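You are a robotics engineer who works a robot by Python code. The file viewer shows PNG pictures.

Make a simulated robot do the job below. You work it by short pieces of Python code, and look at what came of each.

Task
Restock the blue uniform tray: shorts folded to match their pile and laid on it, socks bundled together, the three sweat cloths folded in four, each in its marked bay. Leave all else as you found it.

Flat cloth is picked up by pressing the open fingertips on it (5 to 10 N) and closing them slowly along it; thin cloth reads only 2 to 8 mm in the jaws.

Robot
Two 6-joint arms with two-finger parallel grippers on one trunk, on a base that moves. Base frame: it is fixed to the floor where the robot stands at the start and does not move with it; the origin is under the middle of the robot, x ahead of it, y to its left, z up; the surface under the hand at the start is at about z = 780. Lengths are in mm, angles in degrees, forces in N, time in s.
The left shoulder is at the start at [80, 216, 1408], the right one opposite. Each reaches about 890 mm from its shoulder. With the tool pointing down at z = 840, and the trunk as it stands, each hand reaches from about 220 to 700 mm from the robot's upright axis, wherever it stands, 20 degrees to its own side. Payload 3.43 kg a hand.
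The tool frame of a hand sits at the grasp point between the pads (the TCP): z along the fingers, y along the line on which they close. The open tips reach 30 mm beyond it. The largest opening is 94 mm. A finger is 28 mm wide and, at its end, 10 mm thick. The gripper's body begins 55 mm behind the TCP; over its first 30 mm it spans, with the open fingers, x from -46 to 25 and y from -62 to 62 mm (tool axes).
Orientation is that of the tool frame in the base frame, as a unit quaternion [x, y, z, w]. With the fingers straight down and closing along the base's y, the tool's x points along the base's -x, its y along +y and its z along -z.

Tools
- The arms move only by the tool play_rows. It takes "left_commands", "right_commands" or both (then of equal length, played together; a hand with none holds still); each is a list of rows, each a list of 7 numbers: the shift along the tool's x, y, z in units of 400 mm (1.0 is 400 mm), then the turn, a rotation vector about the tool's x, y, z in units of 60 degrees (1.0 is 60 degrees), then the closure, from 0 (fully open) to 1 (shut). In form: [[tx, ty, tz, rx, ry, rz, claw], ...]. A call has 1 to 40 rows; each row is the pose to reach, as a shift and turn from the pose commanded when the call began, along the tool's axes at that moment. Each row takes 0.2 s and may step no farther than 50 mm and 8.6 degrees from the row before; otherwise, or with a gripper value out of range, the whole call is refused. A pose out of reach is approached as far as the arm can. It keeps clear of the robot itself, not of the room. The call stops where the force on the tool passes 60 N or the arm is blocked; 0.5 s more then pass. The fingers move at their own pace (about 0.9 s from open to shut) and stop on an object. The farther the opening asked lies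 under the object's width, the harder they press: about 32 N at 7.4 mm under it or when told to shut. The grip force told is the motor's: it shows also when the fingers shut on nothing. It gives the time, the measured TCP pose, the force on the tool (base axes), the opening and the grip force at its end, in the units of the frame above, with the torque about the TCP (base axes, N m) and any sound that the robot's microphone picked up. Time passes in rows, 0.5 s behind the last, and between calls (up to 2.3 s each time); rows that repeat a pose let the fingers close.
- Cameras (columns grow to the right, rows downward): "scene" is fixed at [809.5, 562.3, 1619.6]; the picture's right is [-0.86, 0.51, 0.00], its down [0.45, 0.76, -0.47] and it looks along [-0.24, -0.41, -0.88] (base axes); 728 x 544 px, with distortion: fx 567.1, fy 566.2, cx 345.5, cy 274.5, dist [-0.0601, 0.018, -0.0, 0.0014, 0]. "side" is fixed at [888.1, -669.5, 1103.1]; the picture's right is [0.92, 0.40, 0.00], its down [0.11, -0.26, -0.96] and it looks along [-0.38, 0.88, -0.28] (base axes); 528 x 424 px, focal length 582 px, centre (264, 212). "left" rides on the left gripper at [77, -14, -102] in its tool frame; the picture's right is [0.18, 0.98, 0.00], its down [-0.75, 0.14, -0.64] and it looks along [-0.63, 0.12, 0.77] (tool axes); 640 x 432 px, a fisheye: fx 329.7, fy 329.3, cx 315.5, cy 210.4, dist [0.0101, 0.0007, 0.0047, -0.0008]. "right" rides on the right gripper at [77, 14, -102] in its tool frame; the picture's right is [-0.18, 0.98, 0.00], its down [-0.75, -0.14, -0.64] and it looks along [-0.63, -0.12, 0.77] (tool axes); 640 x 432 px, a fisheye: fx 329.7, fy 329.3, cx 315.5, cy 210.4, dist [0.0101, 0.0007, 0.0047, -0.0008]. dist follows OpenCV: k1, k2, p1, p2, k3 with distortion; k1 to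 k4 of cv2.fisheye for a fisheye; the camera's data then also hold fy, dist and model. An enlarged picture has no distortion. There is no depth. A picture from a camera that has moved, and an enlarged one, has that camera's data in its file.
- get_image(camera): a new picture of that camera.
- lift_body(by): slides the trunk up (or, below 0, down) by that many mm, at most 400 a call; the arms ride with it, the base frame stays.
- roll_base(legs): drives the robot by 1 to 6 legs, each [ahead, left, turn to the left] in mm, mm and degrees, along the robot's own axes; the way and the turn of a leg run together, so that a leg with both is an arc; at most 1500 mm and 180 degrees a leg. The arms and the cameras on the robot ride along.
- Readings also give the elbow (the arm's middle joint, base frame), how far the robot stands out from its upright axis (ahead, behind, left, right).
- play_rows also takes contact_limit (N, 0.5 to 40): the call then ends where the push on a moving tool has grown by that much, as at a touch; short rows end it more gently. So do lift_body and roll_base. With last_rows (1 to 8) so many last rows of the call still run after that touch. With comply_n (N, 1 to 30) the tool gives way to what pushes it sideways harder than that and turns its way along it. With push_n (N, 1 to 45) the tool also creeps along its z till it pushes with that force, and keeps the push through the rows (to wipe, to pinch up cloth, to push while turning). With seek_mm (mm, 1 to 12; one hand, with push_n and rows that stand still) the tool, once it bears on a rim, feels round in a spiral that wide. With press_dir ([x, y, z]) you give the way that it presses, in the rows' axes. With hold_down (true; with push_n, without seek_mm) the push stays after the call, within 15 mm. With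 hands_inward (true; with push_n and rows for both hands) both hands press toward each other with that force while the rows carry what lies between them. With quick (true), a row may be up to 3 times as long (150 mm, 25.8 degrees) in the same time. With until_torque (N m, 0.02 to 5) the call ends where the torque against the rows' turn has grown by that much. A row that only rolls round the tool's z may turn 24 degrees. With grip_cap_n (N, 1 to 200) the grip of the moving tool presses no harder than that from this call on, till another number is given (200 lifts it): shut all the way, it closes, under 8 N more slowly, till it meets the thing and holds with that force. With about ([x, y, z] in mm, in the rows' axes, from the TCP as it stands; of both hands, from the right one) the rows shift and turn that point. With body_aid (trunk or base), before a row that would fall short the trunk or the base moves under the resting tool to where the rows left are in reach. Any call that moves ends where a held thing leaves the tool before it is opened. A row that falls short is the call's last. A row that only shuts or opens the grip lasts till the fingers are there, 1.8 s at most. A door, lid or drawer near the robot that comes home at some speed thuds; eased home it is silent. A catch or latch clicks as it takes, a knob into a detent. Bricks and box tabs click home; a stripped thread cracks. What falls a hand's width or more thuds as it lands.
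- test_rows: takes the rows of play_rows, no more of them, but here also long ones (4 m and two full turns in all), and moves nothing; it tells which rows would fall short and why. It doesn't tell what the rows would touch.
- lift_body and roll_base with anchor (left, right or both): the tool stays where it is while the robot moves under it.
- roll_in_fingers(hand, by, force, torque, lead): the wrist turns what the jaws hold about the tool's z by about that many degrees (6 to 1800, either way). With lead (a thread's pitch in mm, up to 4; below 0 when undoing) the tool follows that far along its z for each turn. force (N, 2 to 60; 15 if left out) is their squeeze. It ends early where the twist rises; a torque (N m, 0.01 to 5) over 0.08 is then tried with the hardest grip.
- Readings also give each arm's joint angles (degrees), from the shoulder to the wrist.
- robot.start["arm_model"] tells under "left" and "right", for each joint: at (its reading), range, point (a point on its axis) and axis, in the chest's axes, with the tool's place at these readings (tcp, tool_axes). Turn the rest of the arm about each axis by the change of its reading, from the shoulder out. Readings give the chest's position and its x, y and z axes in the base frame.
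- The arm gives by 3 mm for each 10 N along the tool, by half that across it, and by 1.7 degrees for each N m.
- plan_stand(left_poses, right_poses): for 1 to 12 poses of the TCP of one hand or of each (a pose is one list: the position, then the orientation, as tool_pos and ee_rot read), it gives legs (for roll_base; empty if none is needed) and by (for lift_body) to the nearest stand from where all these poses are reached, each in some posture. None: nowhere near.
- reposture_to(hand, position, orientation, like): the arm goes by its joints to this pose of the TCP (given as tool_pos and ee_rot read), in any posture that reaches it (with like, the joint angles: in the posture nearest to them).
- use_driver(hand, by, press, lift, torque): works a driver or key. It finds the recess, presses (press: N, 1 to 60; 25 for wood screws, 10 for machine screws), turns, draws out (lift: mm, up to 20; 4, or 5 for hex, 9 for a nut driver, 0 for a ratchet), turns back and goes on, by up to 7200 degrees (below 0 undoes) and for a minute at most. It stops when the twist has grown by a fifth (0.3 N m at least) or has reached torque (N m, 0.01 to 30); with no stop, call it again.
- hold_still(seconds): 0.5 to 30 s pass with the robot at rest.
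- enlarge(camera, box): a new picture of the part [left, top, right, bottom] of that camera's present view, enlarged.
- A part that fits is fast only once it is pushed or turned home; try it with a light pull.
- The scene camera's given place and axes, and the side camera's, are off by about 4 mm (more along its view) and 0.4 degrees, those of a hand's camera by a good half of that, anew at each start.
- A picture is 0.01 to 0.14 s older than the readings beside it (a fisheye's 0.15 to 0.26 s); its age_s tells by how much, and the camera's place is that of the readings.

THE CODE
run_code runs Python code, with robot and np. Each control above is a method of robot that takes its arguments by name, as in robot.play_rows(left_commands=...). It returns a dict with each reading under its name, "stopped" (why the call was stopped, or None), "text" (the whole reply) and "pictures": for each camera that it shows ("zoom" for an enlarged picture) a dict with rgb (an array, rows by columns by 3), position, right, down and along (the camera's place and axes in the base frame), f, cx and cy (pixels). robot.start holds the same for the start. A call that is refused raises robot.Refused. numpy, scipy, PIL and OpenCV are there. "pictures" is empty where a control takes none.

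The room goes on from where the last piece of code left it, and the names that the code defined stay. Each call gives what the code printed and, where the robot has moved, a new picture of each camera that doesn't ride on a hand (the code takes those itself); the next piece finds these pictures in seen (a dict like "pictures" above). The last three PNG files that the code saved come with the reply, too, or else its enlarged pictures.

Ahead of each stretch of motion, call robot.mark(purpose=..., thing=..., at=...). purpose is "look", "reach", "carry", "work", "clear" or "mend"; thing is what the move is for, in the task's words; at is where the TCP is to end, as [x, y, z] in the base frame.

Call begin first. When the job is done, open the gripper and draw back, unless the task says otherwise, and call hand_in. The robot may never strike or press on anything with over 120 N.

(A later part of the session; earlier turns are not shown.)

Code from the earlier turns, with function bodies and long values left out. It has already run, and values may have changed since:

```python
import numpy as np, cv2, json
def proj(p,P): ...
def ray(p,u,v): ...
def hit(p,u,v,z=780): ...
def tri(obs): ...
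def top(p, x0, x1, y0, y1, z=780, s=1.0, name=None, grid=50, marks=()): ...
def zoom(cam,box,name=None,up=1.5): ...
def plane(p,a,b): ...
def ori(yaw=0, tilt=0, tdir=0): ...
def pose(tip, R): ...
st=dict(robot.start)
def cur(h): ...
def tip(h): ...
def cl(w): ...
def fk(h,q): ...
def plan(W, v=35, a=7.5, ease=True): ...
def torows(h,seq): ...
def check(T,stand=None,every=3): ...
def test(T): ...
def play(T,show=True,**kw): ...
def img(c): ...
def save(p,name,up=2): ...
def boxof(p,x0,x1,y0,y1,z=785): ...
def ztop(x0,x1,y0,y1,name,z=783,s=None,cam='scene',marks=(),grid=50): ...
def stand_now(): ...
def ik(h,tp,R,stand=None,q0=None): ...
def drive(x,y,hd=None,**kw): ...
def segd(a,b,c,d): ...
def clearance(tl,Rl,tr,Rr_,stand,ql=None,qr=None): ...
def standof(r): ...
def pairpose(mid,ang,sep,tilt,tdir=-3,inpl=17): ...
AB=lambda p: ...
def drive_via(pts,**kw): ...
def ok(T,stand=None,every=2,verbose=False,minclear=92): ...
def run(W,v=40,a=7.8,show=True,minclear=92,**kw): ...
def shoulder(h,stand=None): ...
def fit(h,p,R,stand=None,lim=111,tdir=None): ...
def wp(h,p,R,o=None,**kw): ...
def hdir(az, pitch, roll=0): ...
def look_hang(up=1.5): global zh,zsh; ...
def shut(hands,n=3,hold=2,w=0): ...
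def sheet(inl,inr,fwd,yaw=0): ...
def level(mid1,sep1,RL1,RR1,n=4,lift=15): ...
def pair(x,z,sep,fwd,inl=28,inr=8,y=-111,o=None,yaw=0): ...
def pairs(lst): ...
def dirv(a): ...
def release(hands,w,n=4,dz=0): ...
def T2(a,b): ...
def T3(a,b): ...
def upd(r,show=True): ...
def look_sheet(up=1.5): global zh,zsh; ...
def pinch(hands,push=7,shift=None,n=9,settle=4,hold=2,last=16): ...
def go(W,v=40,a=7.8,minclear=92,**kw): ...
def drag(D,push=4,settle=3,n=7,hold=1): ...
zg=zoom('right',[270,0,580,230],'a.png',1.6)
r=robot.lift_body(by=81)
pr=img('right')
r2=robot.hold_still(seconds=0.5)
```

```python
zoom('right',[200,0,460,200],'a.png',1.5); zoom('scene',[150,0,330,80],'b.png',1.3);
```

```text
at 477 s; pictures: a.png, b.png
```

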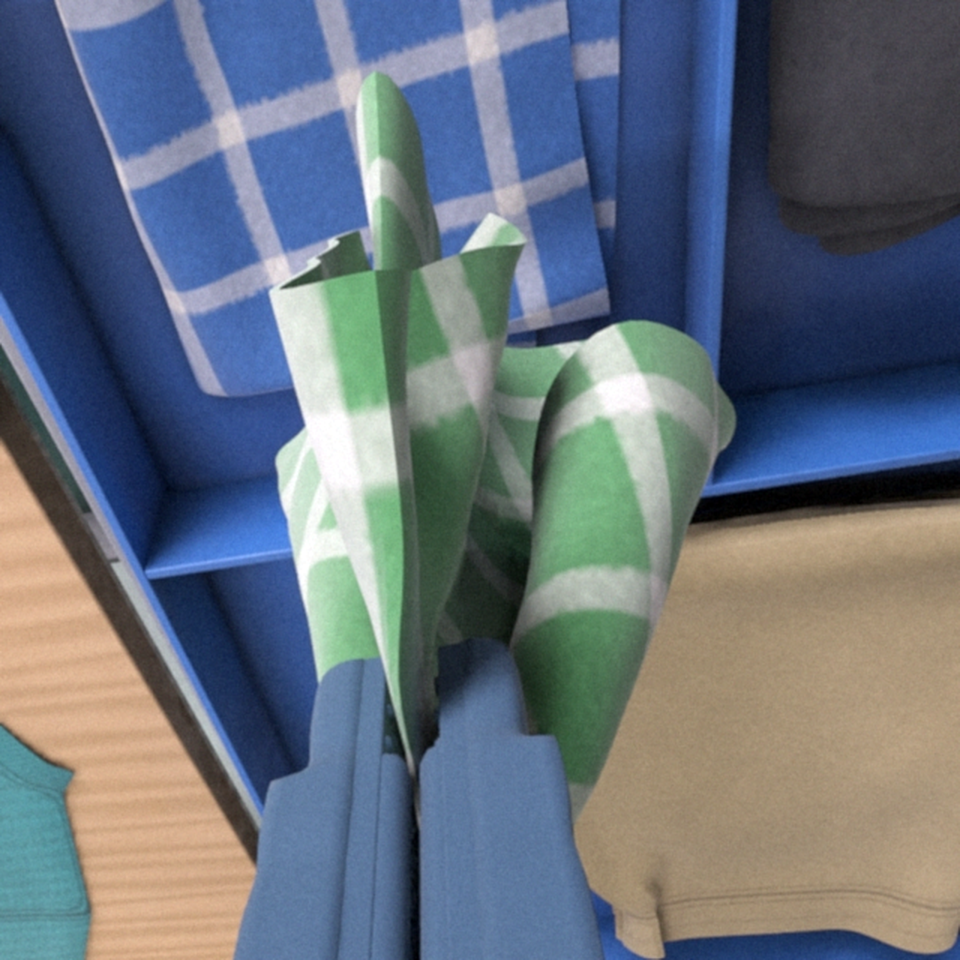

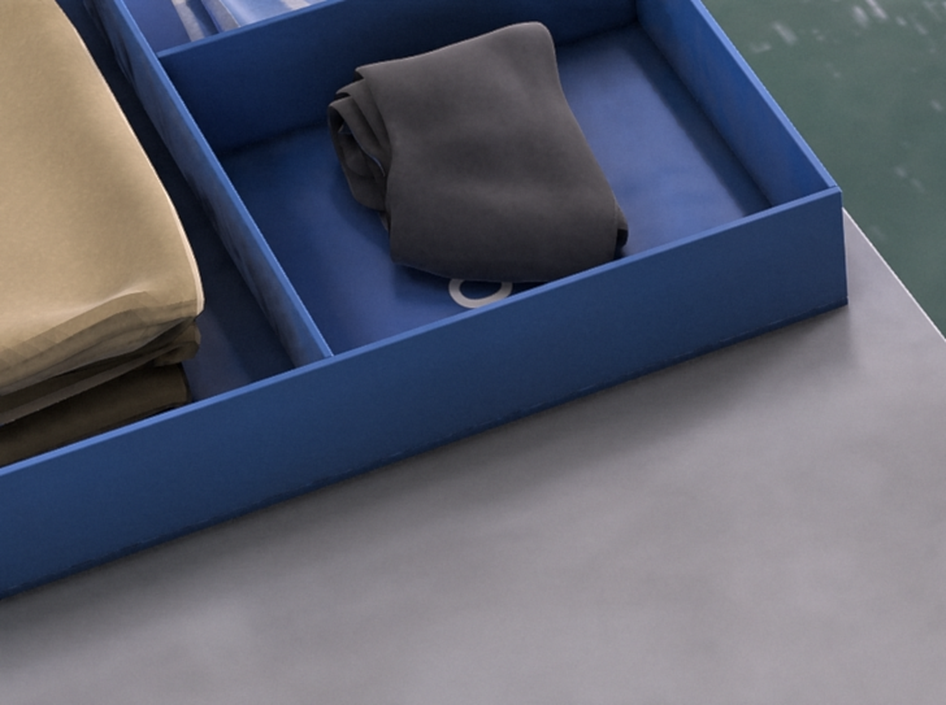

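```python
robot.mark(purpose='mend',thing='green sweat cloth',at=[540,-150,1050])
W={'right':[wp('right',(470,-500,1055),ori(-3,18,-10)),wp('right',(510,-310,1050),ori(-2,16,0)),wp('right',(545,-150,1020),ori(0,10,20))],
   'left':[wp('left',(455,400,1003),ori(20,16,45),42),wp('left',(470,310,1003),ori(0,16,30),42),wp('left',(480,230,1000),ori(-20,18,15),42)]}
r=go(W,v=34)
zoom('side',[20,80,340,400],'b.png',2); zoom('scene',[170,0,370,190],'c.png',1.5);
```

```text
t 481.9 stopped: None | base [79.3, -112.3, -0.7] chest z 1501.7
   left tip [480.6 230.5 999.8] F [-0.2, 0.7, -0.8] w 40.4 g 0.0 q [24.7, -12.2, 0.0, 124.0, 2.7, -93.6, -43.3]
   right tip [ 542.7 -149.6 1019.7] F [-0.7, -1.0, -0.1] w 6.0 g 32.0 q [-26.4, 6.9, 0.0, 108.9, -1.0, -105.9, 25.4]
at 484 s; pictures: scene, side, b.png, c.png
```

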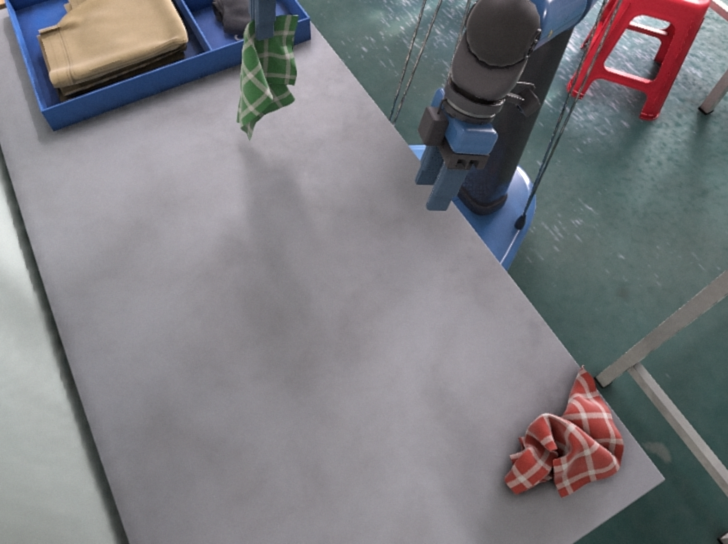

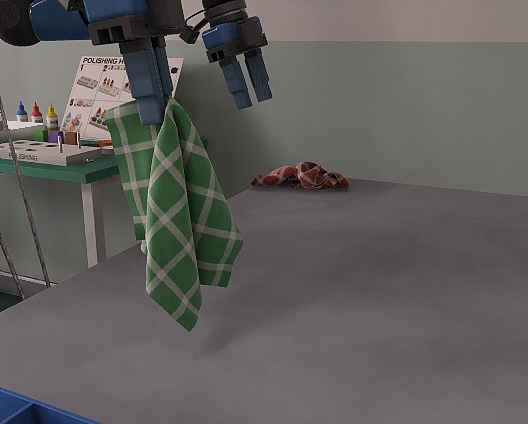

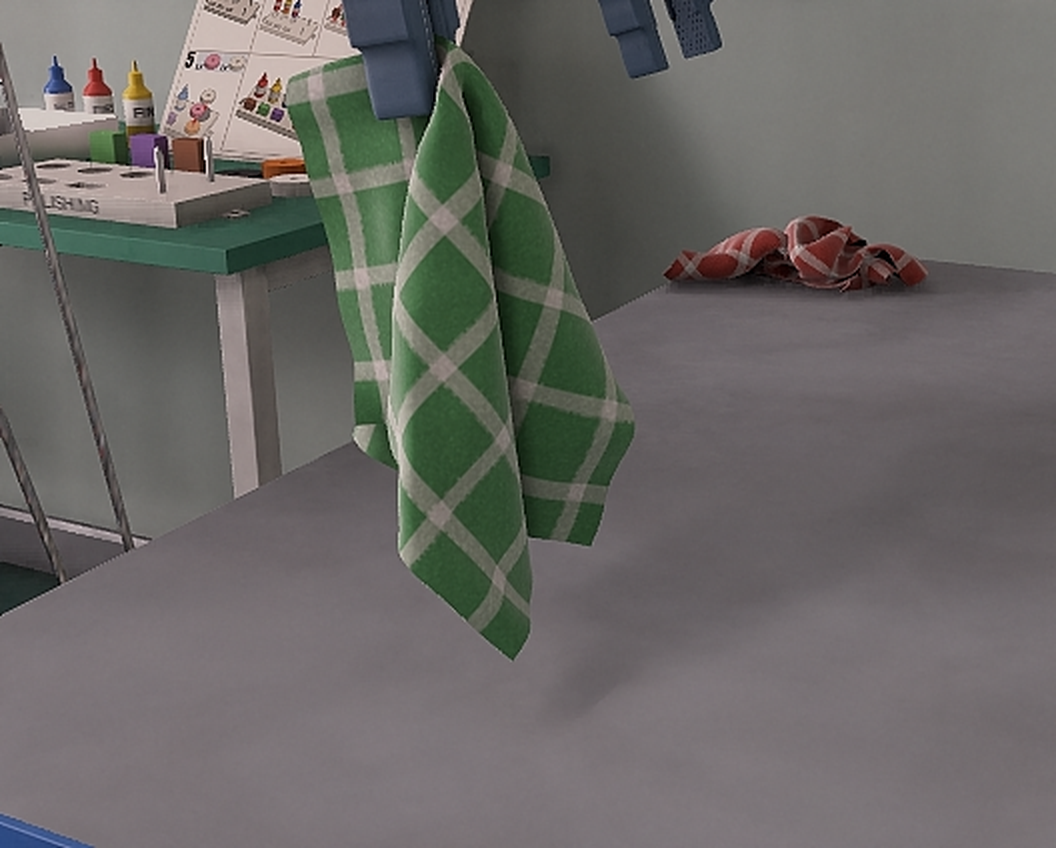

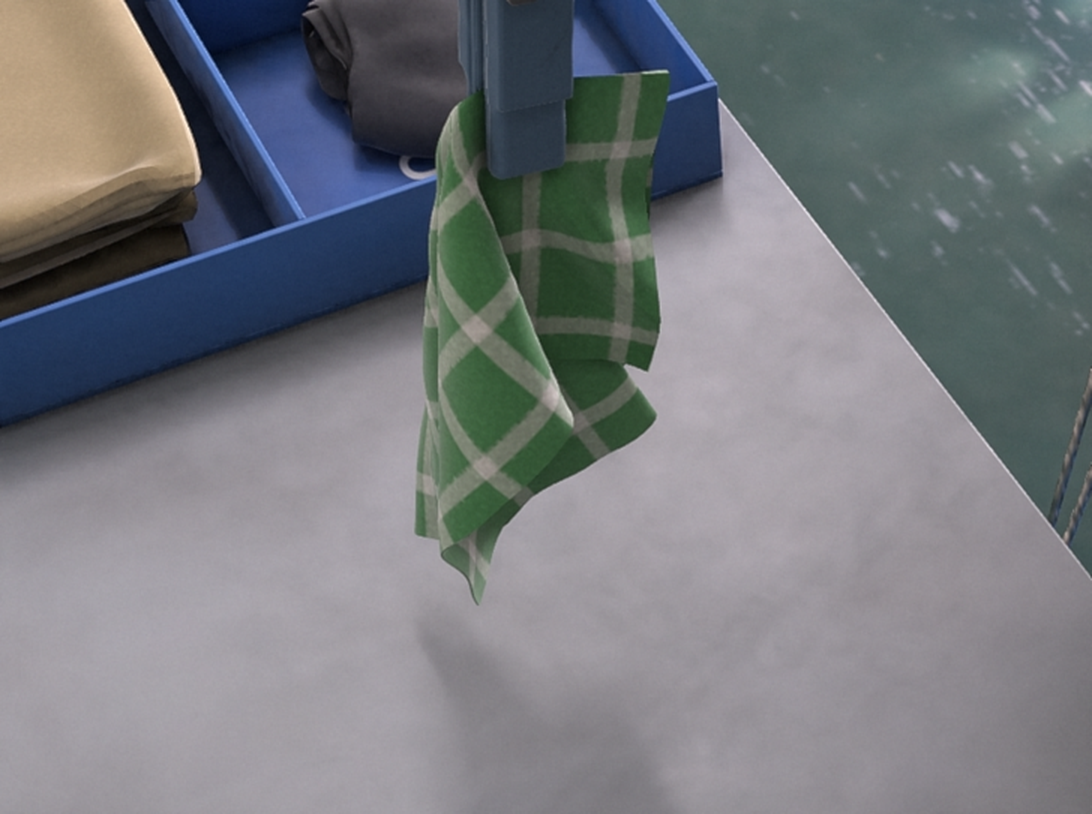

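```python
zs=zoom('side',[20,80,340,400],'b.png',2); zc=zoom('scene',[170,0,370,190],'c.png',1.5)
def TT(a,b): 
    P,e=tri([(zc,a[0]/1.5,a[1]/1.5),(zs,b[0]/2,b[1]/2)]); return P.round(0),round(e[0],1)
for a in [(478,605),(415,532),(655,415),(648,371),(441,556),(573,425)]:
    print(a,[(b,)+TT(a,b) for b in [(515,660),(592,546),(355,435),(355,423),(635,422),(399,555)] if TT(a,b)[1]<6])
pl=img('left'); save(pl,'a.png',1.5); pr=img('right'); save(pr,'b.png',1.5)
```

```text
(478, 605) [((515, 660), array([ 587., -163.,  795.]), 3.9), ((592, 546), array([ 601., -125.,  836.]), 0.5), ((635, 422), array([609., -89., 880.]), 4.6)]
(415, 532) [((515, 660), array([ 602., -195.,  816.]), 0.3), ((592, 546), array([ 615., -158.,  853.]), 3.3), ((635, 422), array([ 621., -122.,  894.]), 0.8)]
(655, 415) [((355, 435), array([ 498., -147.,  878.]), 1.8), ((355, 423), array([ 498., -144.,  882.]), 3.3)]
(648, 371) [((355, 435), array([ 499., -157.,  886.]), 5.4), ((355, 423), array([ 499., -155.,  890.]), 3.9)]
(441, 556) [((515, 660), array([ 596., -183.,  808.]), 0.4), ((592, 546), array([ 609., -146.,  847.]), 2.8), ((635, 422), array([ 616., -110.,  889.]), 1.3)]
(573, 425) []
at 490 s; pictures: c.png, a.png, b.png
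```

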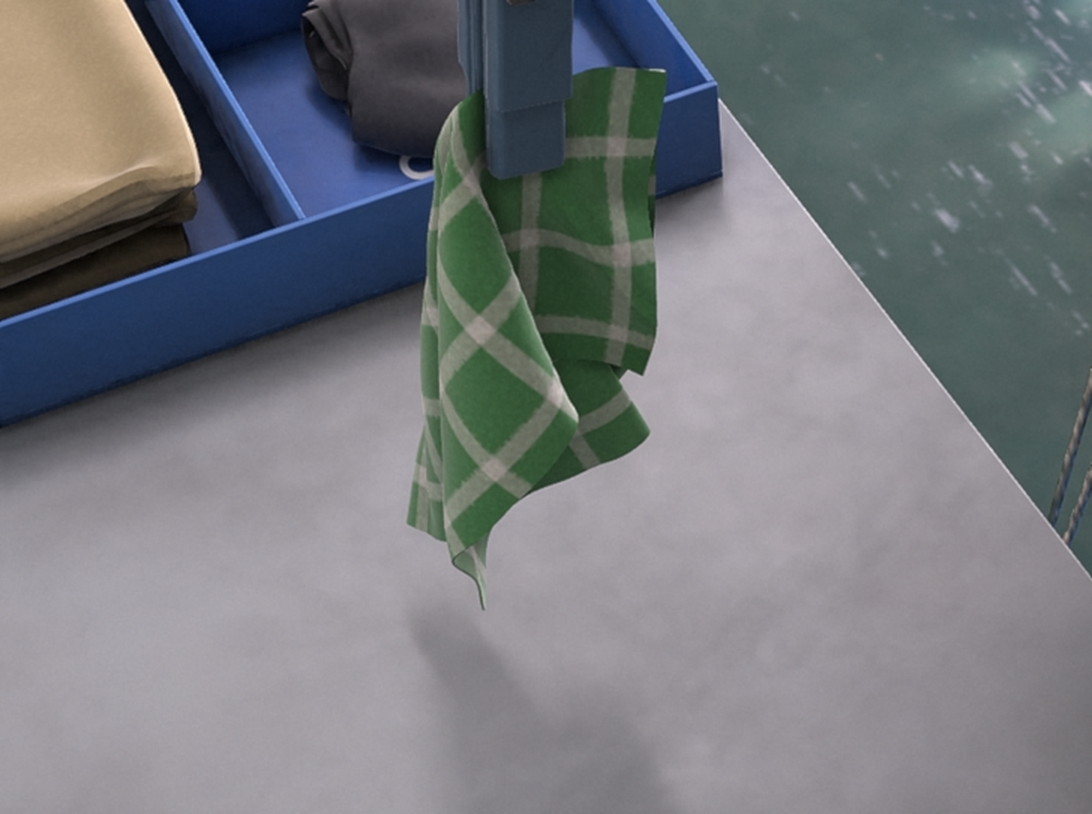

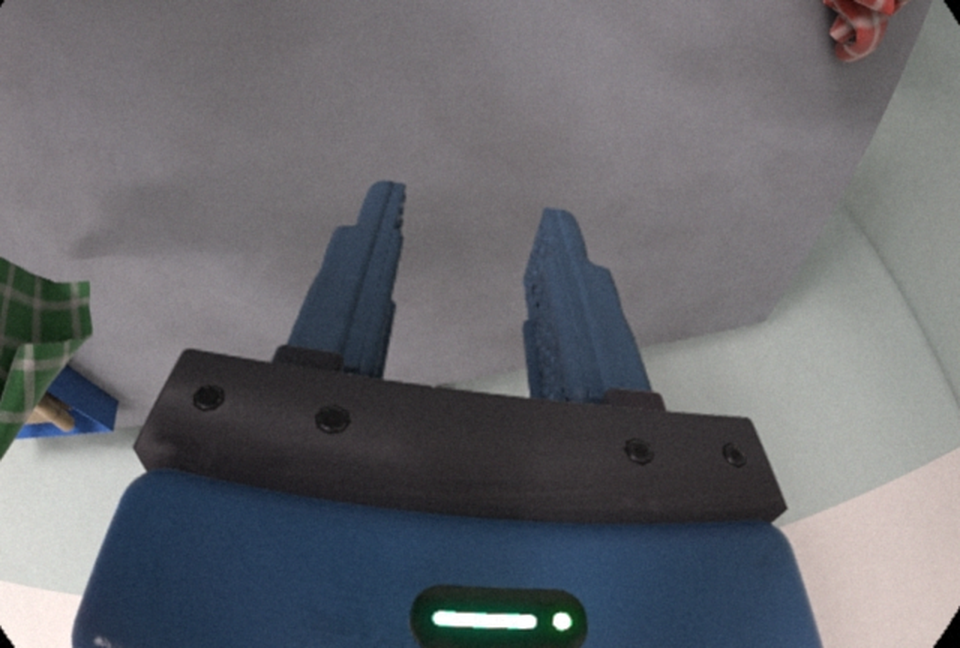

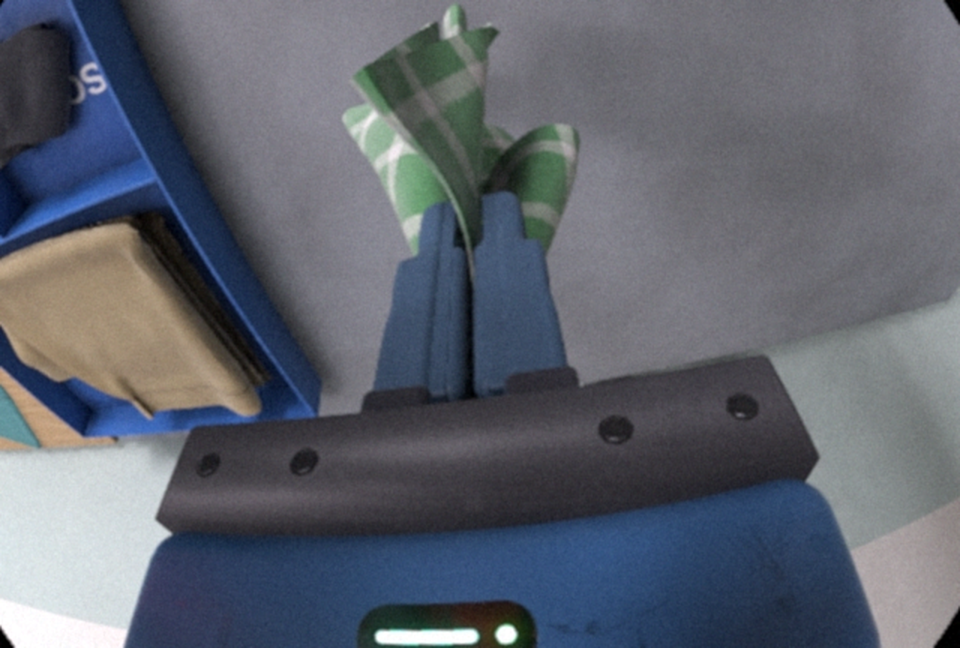

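```python
robot.mark(purpose='mend',thing='green sweat cloth',at=[505,-145,1043])
r=go({'right':[wp('right',(505,-145,1014),ori(75,7,80))]},v=20,a=6.5)
zs=zoom('side',[20,80,340,400],'b.png',2); zc=zoom('scene',[190,0,390,190],'c.png',1.5)
```

```text
t 494.0 stopped: None | base [79.3, -112.3, -0.7] chest z 1501.7
   left tip [480.7 230.6 999.7] F [-0.2, 0.6, -0.9] w 40.4 g 0.2 q [24.8, -12.2, 0.0, 124.0, 2.7, -93.7, -43.3]
   right tip [ 505.2 -145.1 1013.9] F [-1.8, -1.8, 0.3] w 6.0 g 32.4 q [-25.4, 4.2, 0.0, 111.4, 6.2, -109.4, -48.1]
at 496 s; pictures: scene, side, b.png, c.png
```

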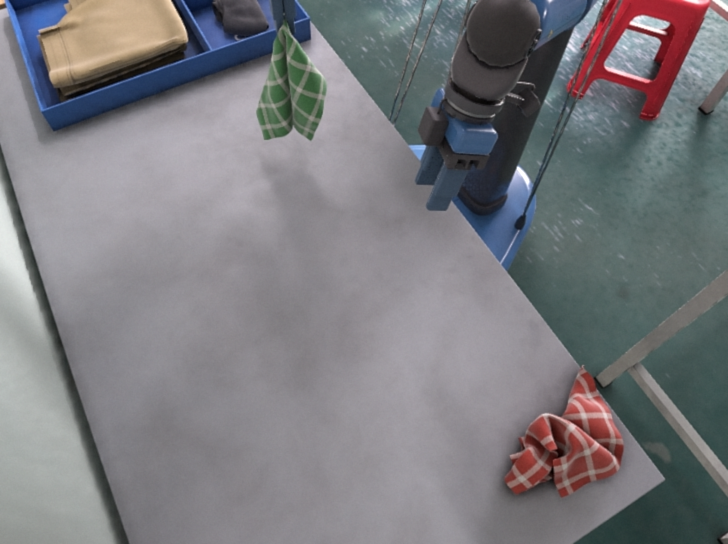

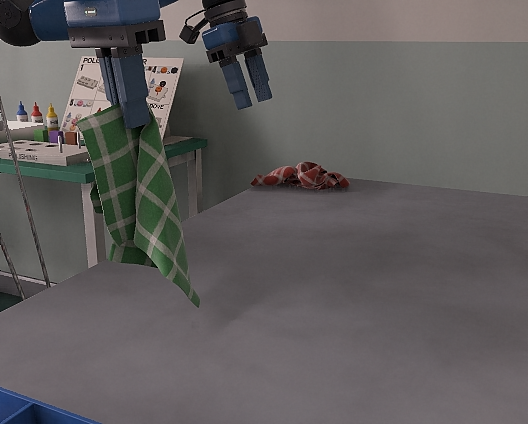

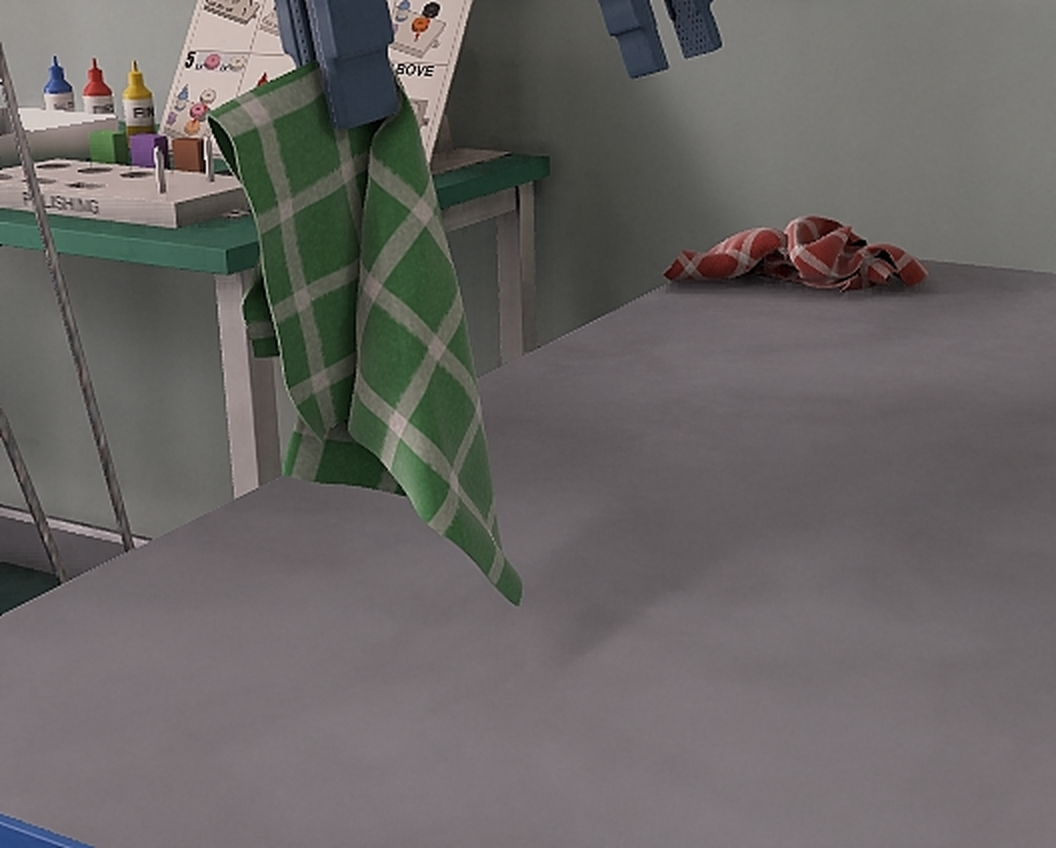

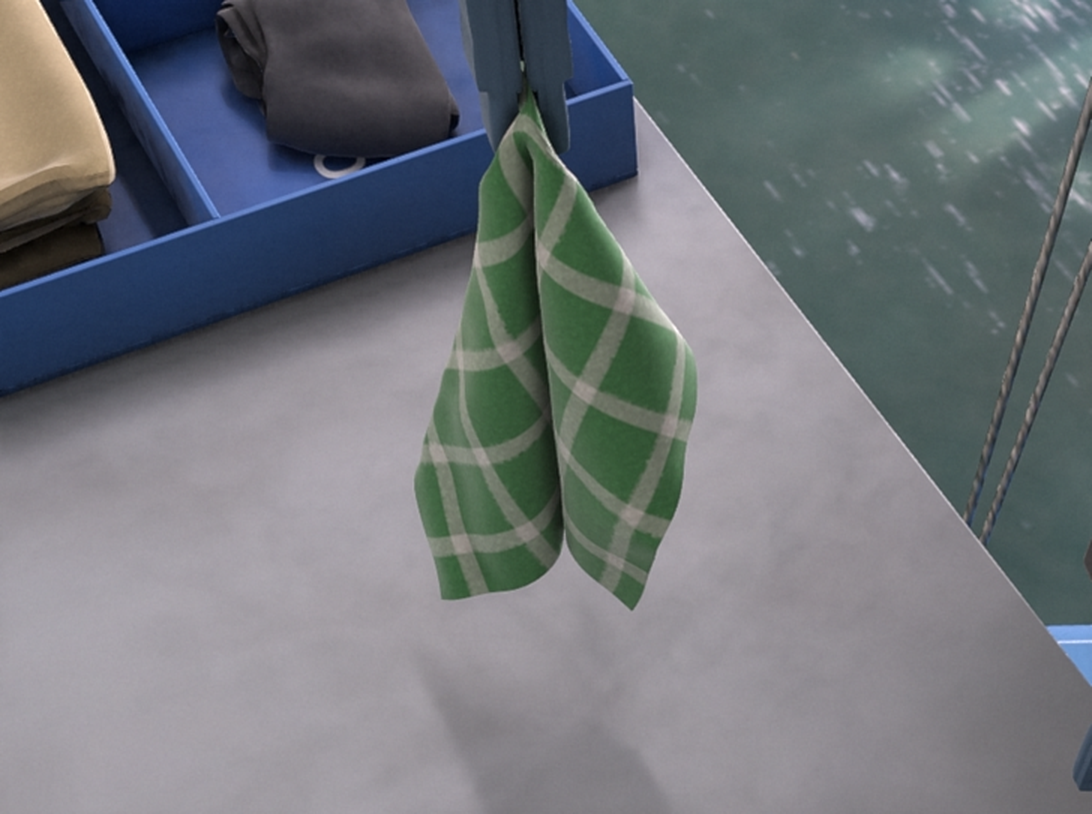

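```python
zs=zoom('side',[20,80,340,400],'b.png',2); zc=zoom('scene',[190,0,390,190],'c.png',1.5)
print(TT((441,600),(520,605)))
pl=img('left'); save(pl,'a.png',1.5)
qs=(np.array(st['left_joint angles']),np.array(st['right_joint angles']))
for L,yl,Rr,yr in [((400,-50,810),-10,(565,-100,782),165),((420,0,830),-20,(565,-100,782),165),((440,20,810),-40,(575,-145,782),125),((490,-95,782),0,(490,-290,850),75)]:
    ql,el,qr,er,D=clearance(np.array(L),ori(yl),np.array(Rr),ori(yr),None,*qs); print(L,Rr,ql.round(),round(el,1),qr.round(),round(er,1),D.min().round())
```

```text
(array([ 574., -140.,  809.]), 0.9)
(400, -50, 810) (565, -100, 782) [-32. -10.   0.  90.   0. -80.  23.] 0.0 [ -30.   28.    0.   34.    0.  -62. -135.] 0.0 133.0
(420, 0, 830) (565, -100, 782) [-21. -12.   0.  95.   0. -83.   2.] 0.0 [ -30.   28.    0.   34.    0.  -62. -135.] 0.0 159.0
(440, 20, 810) (575, -145, 782) [-16.  -9.   0.  89.   0. -80. -24.] 0.0 [ -25.   24.    0.   40.    0.  -64. -101.] 0.0 206.0
(490, -95, 782) (490, -290, 850) [-30.   8.   0.  64.   0. -72.  31.] 0.0 [ -8.  -3.   0.  90.   0. -87. -68.] 0.0 195.0
at 501 s; pictures: b.png, c.png, a.png
```

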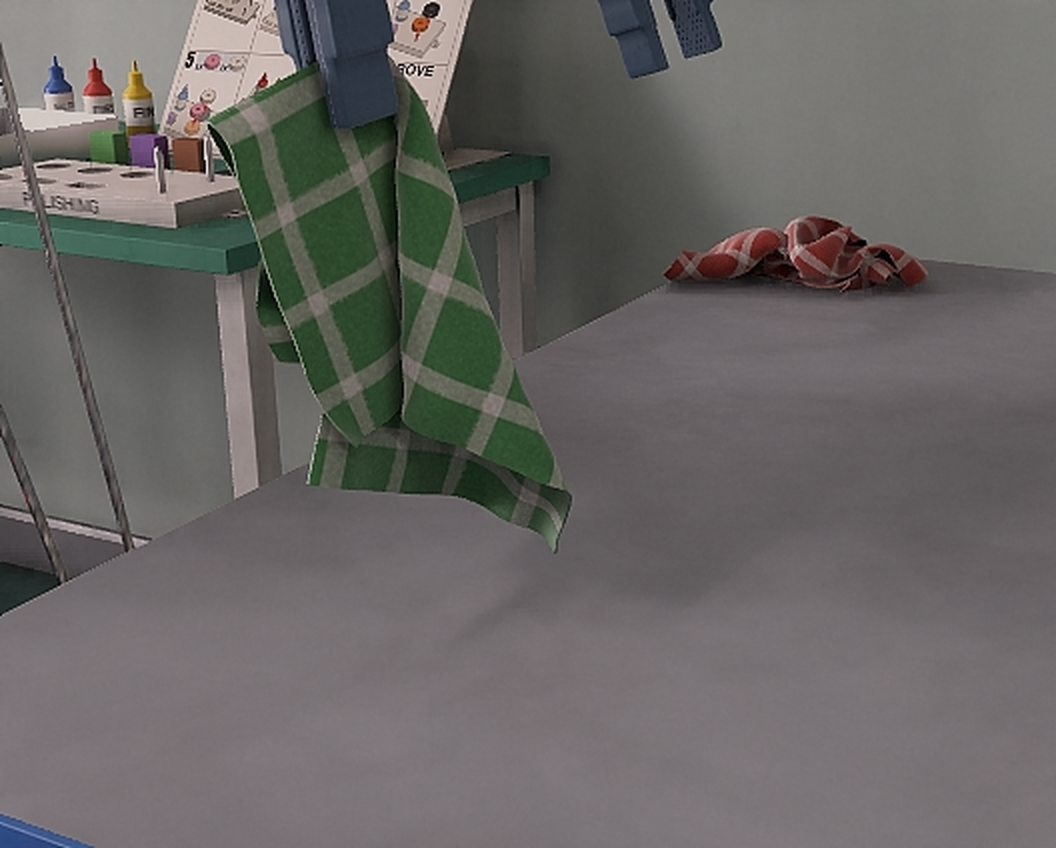

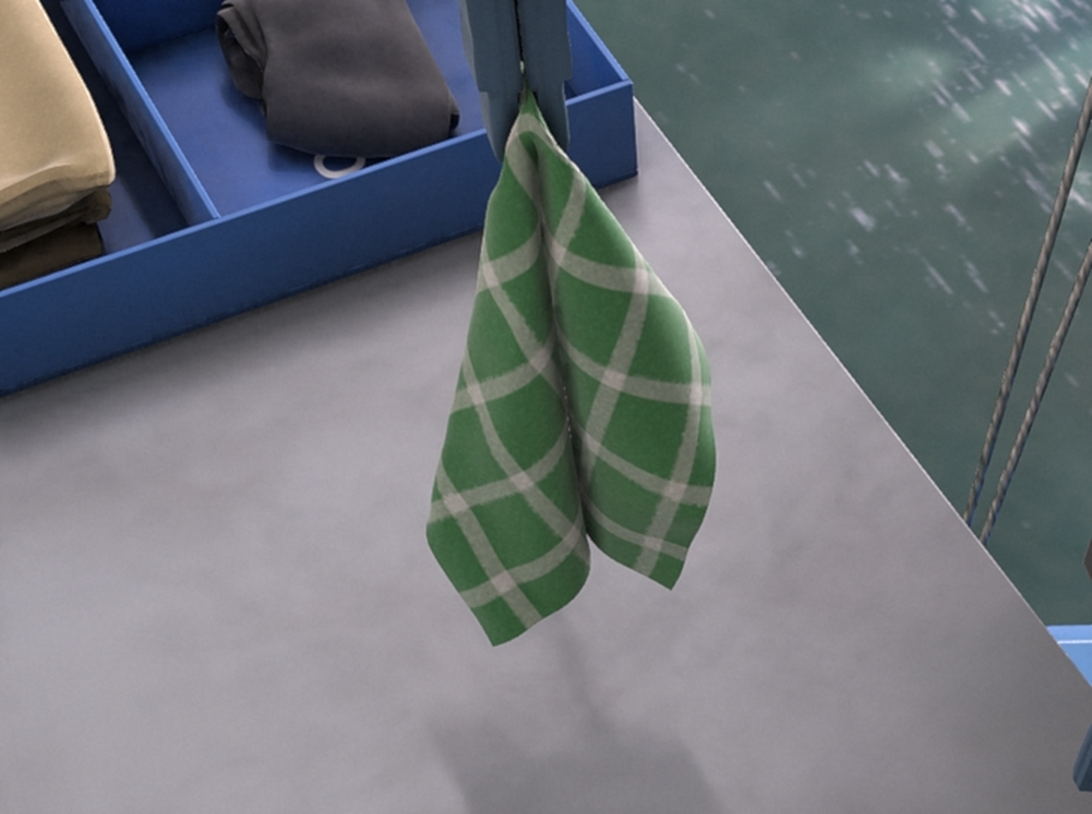

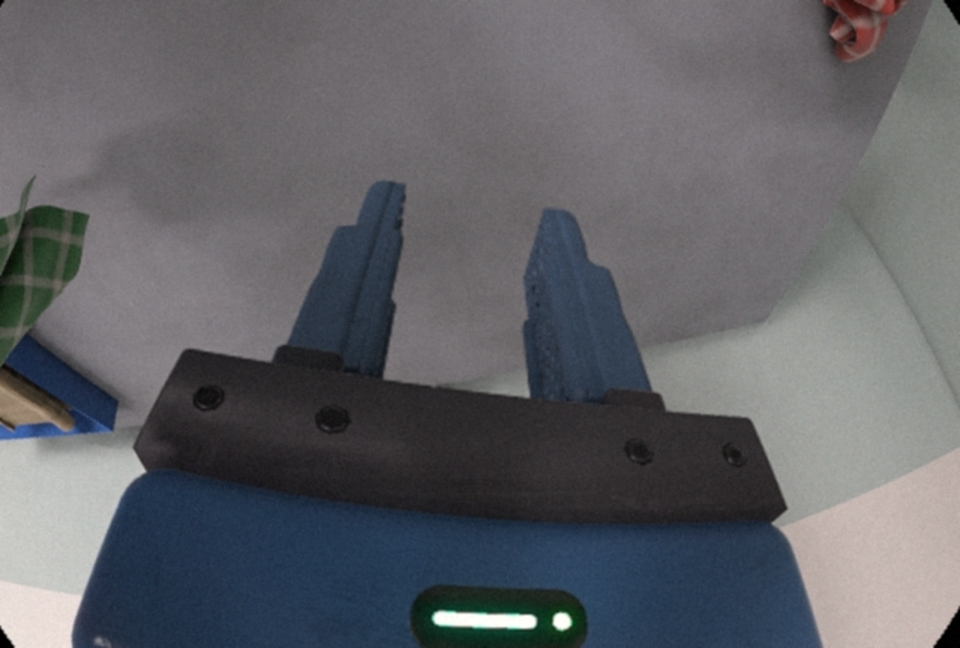

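```python
robot.mark(purpose='mend',thing='green sweat cloth',at=[470,-305,855])
W={'right':[wp('right',(499,-170,982),ori(75,8,80)),wp('right',(489,-212,932),ori(75,10,80)),wp('right',(479,-256,878),ori(75,14,78)),wp('right',(470,-298,826),ori(75,18,75))],
   'left':[wp('left',(482,200,985),ori(-18,16,10),42),wp('left',(485,150,960),ori(-14,12,0),42),wp('left',(488,100,930),ori(-8,8,-10),42),wp('left',(490,50,900),ori(0,2,-20),42)]}
r=go(W,v=26)
z=ztop(380,680,-380,20,'a.png'); zoom('side',[0,180,320,424],'b.png',1.8); pl=img('left'); save(pl,'c.png',1.5)
```

```text
t 505.1 stopped: None | base [79.3, -112.3, -0.7] chest z 1501.7
   left tip [490.1  49.6 900.6] F [1.4, -0.7, -0.3] w 40.4 g 0.1 q [-8.1, -5.7, 0.0, 102.0, 0.5, -94.3, 8.4]
   right tip [ 470.1 -298.6  826. ] F [-2.1, -0.7, -1.0] w 5.8 g 31.5 q [7.0, -8.2, 0.0, 88.8, 18.3, -78.6, -85.8]
at 508 s; pictures: scene, side, a.png, b.png, c.png
```

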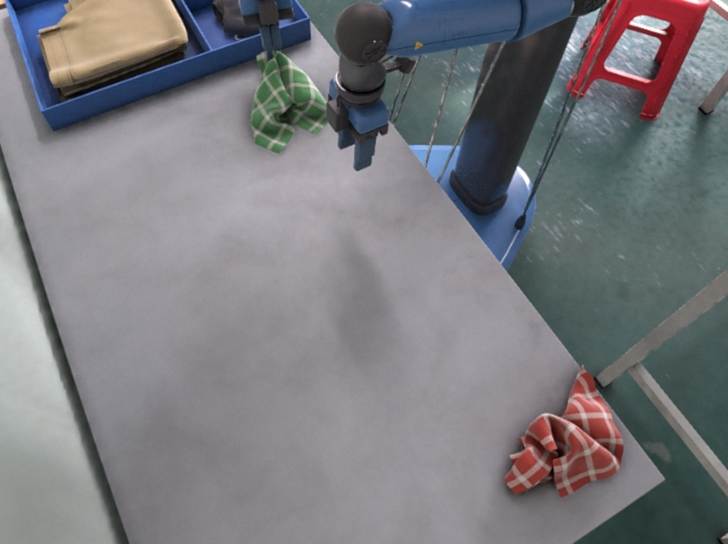

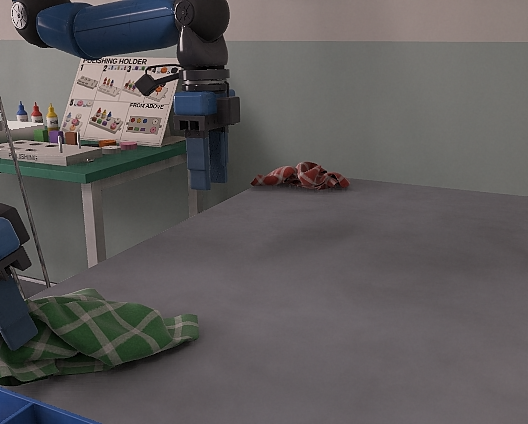

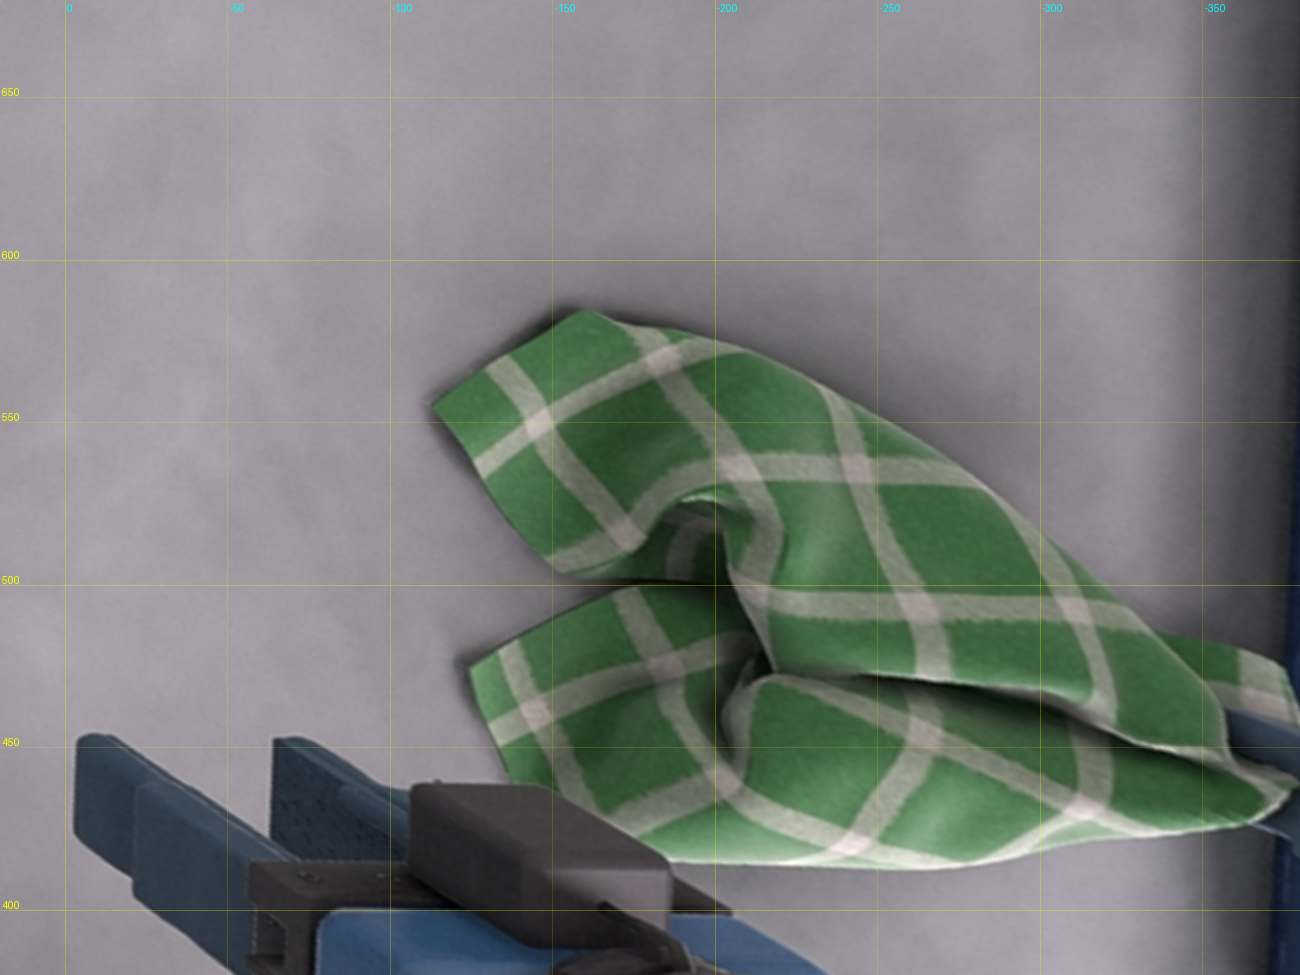

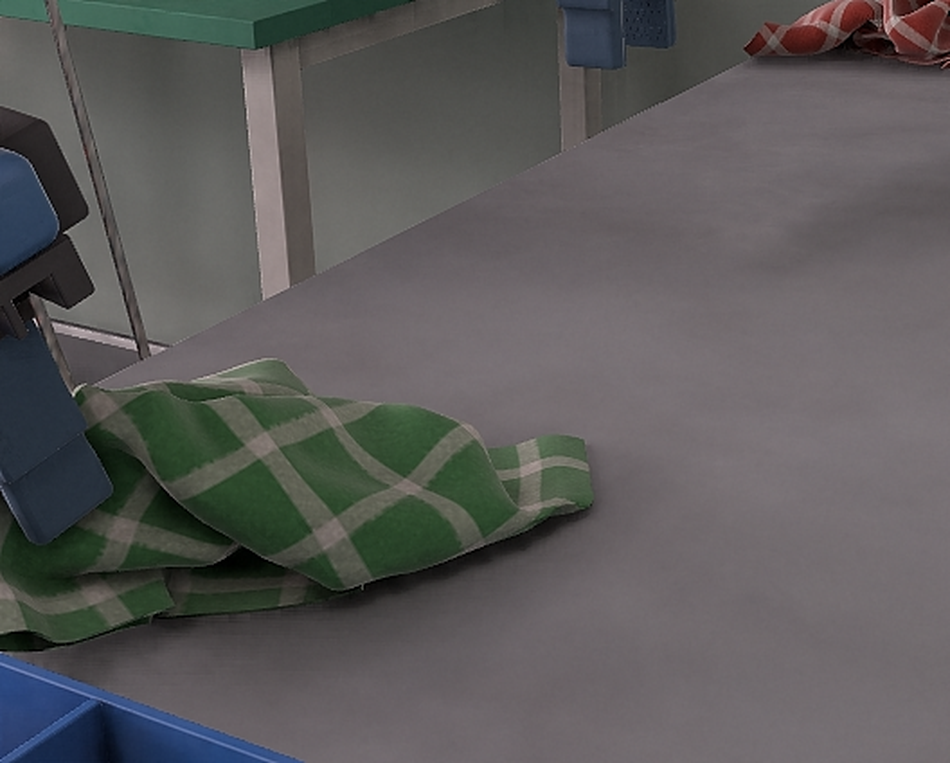

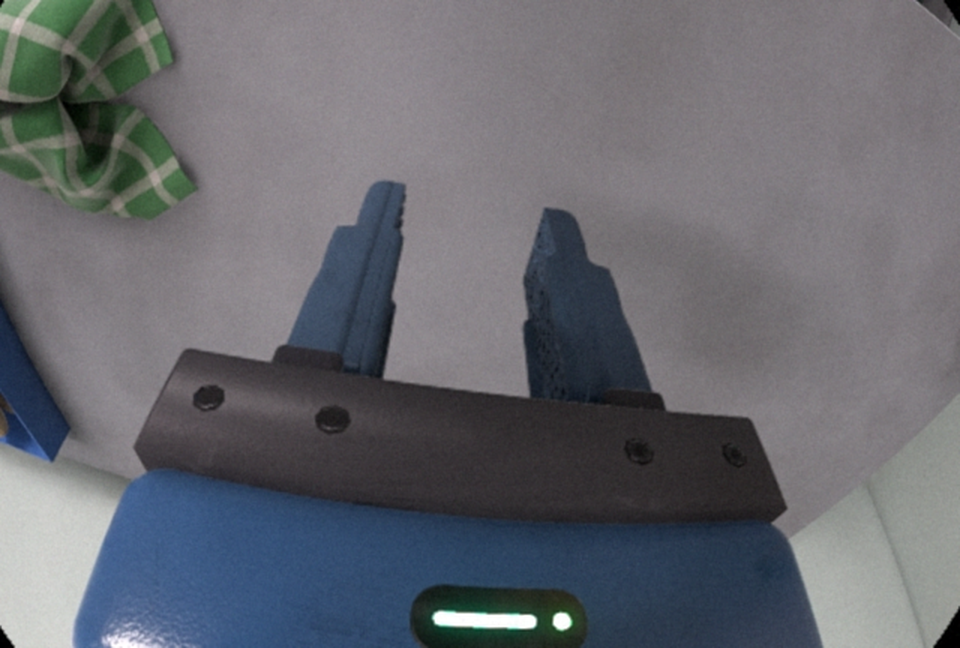

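```python
robot.mark(purpose='reach',thing='green sweat cloth',at=[552,-125,850])
p,R=cur('right')
r=play({'right':[(p+[0,0,-3],R,cl(12)),(p+[0,0,-5],R,cl(26)),(p+[0,0,-5],R,cl(26))]},show=False)
W={'right':[((470,-304,852),R,30),((478,-290,888),ori(90,14,75),38),((520,-190,885),ori(135,5,75),42),((552,-125,822),ori(168),42)],
   'left':[((488,55,900),None,None),((484,62,900),None,None),((474,75,895),ori(-10,3,0),None),((465,85,890),ori(-20,4,0),None)]}
r=go(W,v=40)
z=ztop(380,680,-380,20,'a.png'); zoom('side',[0,180,320,424],'b.png',1.8); pr=img('right'); top(pr,400,620,-260,-60,z=783,s=4.5,name='c.png',grid=20)
```

```text
t 514.0 stopped: None | base [79.3, -112.3, -0.7] chest z 1501.7
   left tip [464.6  84.7 889.4] F [1.1, -0.1, -0.1] w 40.4 g 0.1 q [-2.7, -11.4, 0.0, 105.4, -0.2, -90.0, -16.6]
   right tip [ 551.5 -125.4  822.2] F [-0.3, -0.8, -0.2] w 42.6 g 0.1 q [-28.4, 17.0, 0.0, 59.8, -0.2, -76.9, -140.2]
at 514 s; pictures: scene, side, a.png, b.png, c.png
```

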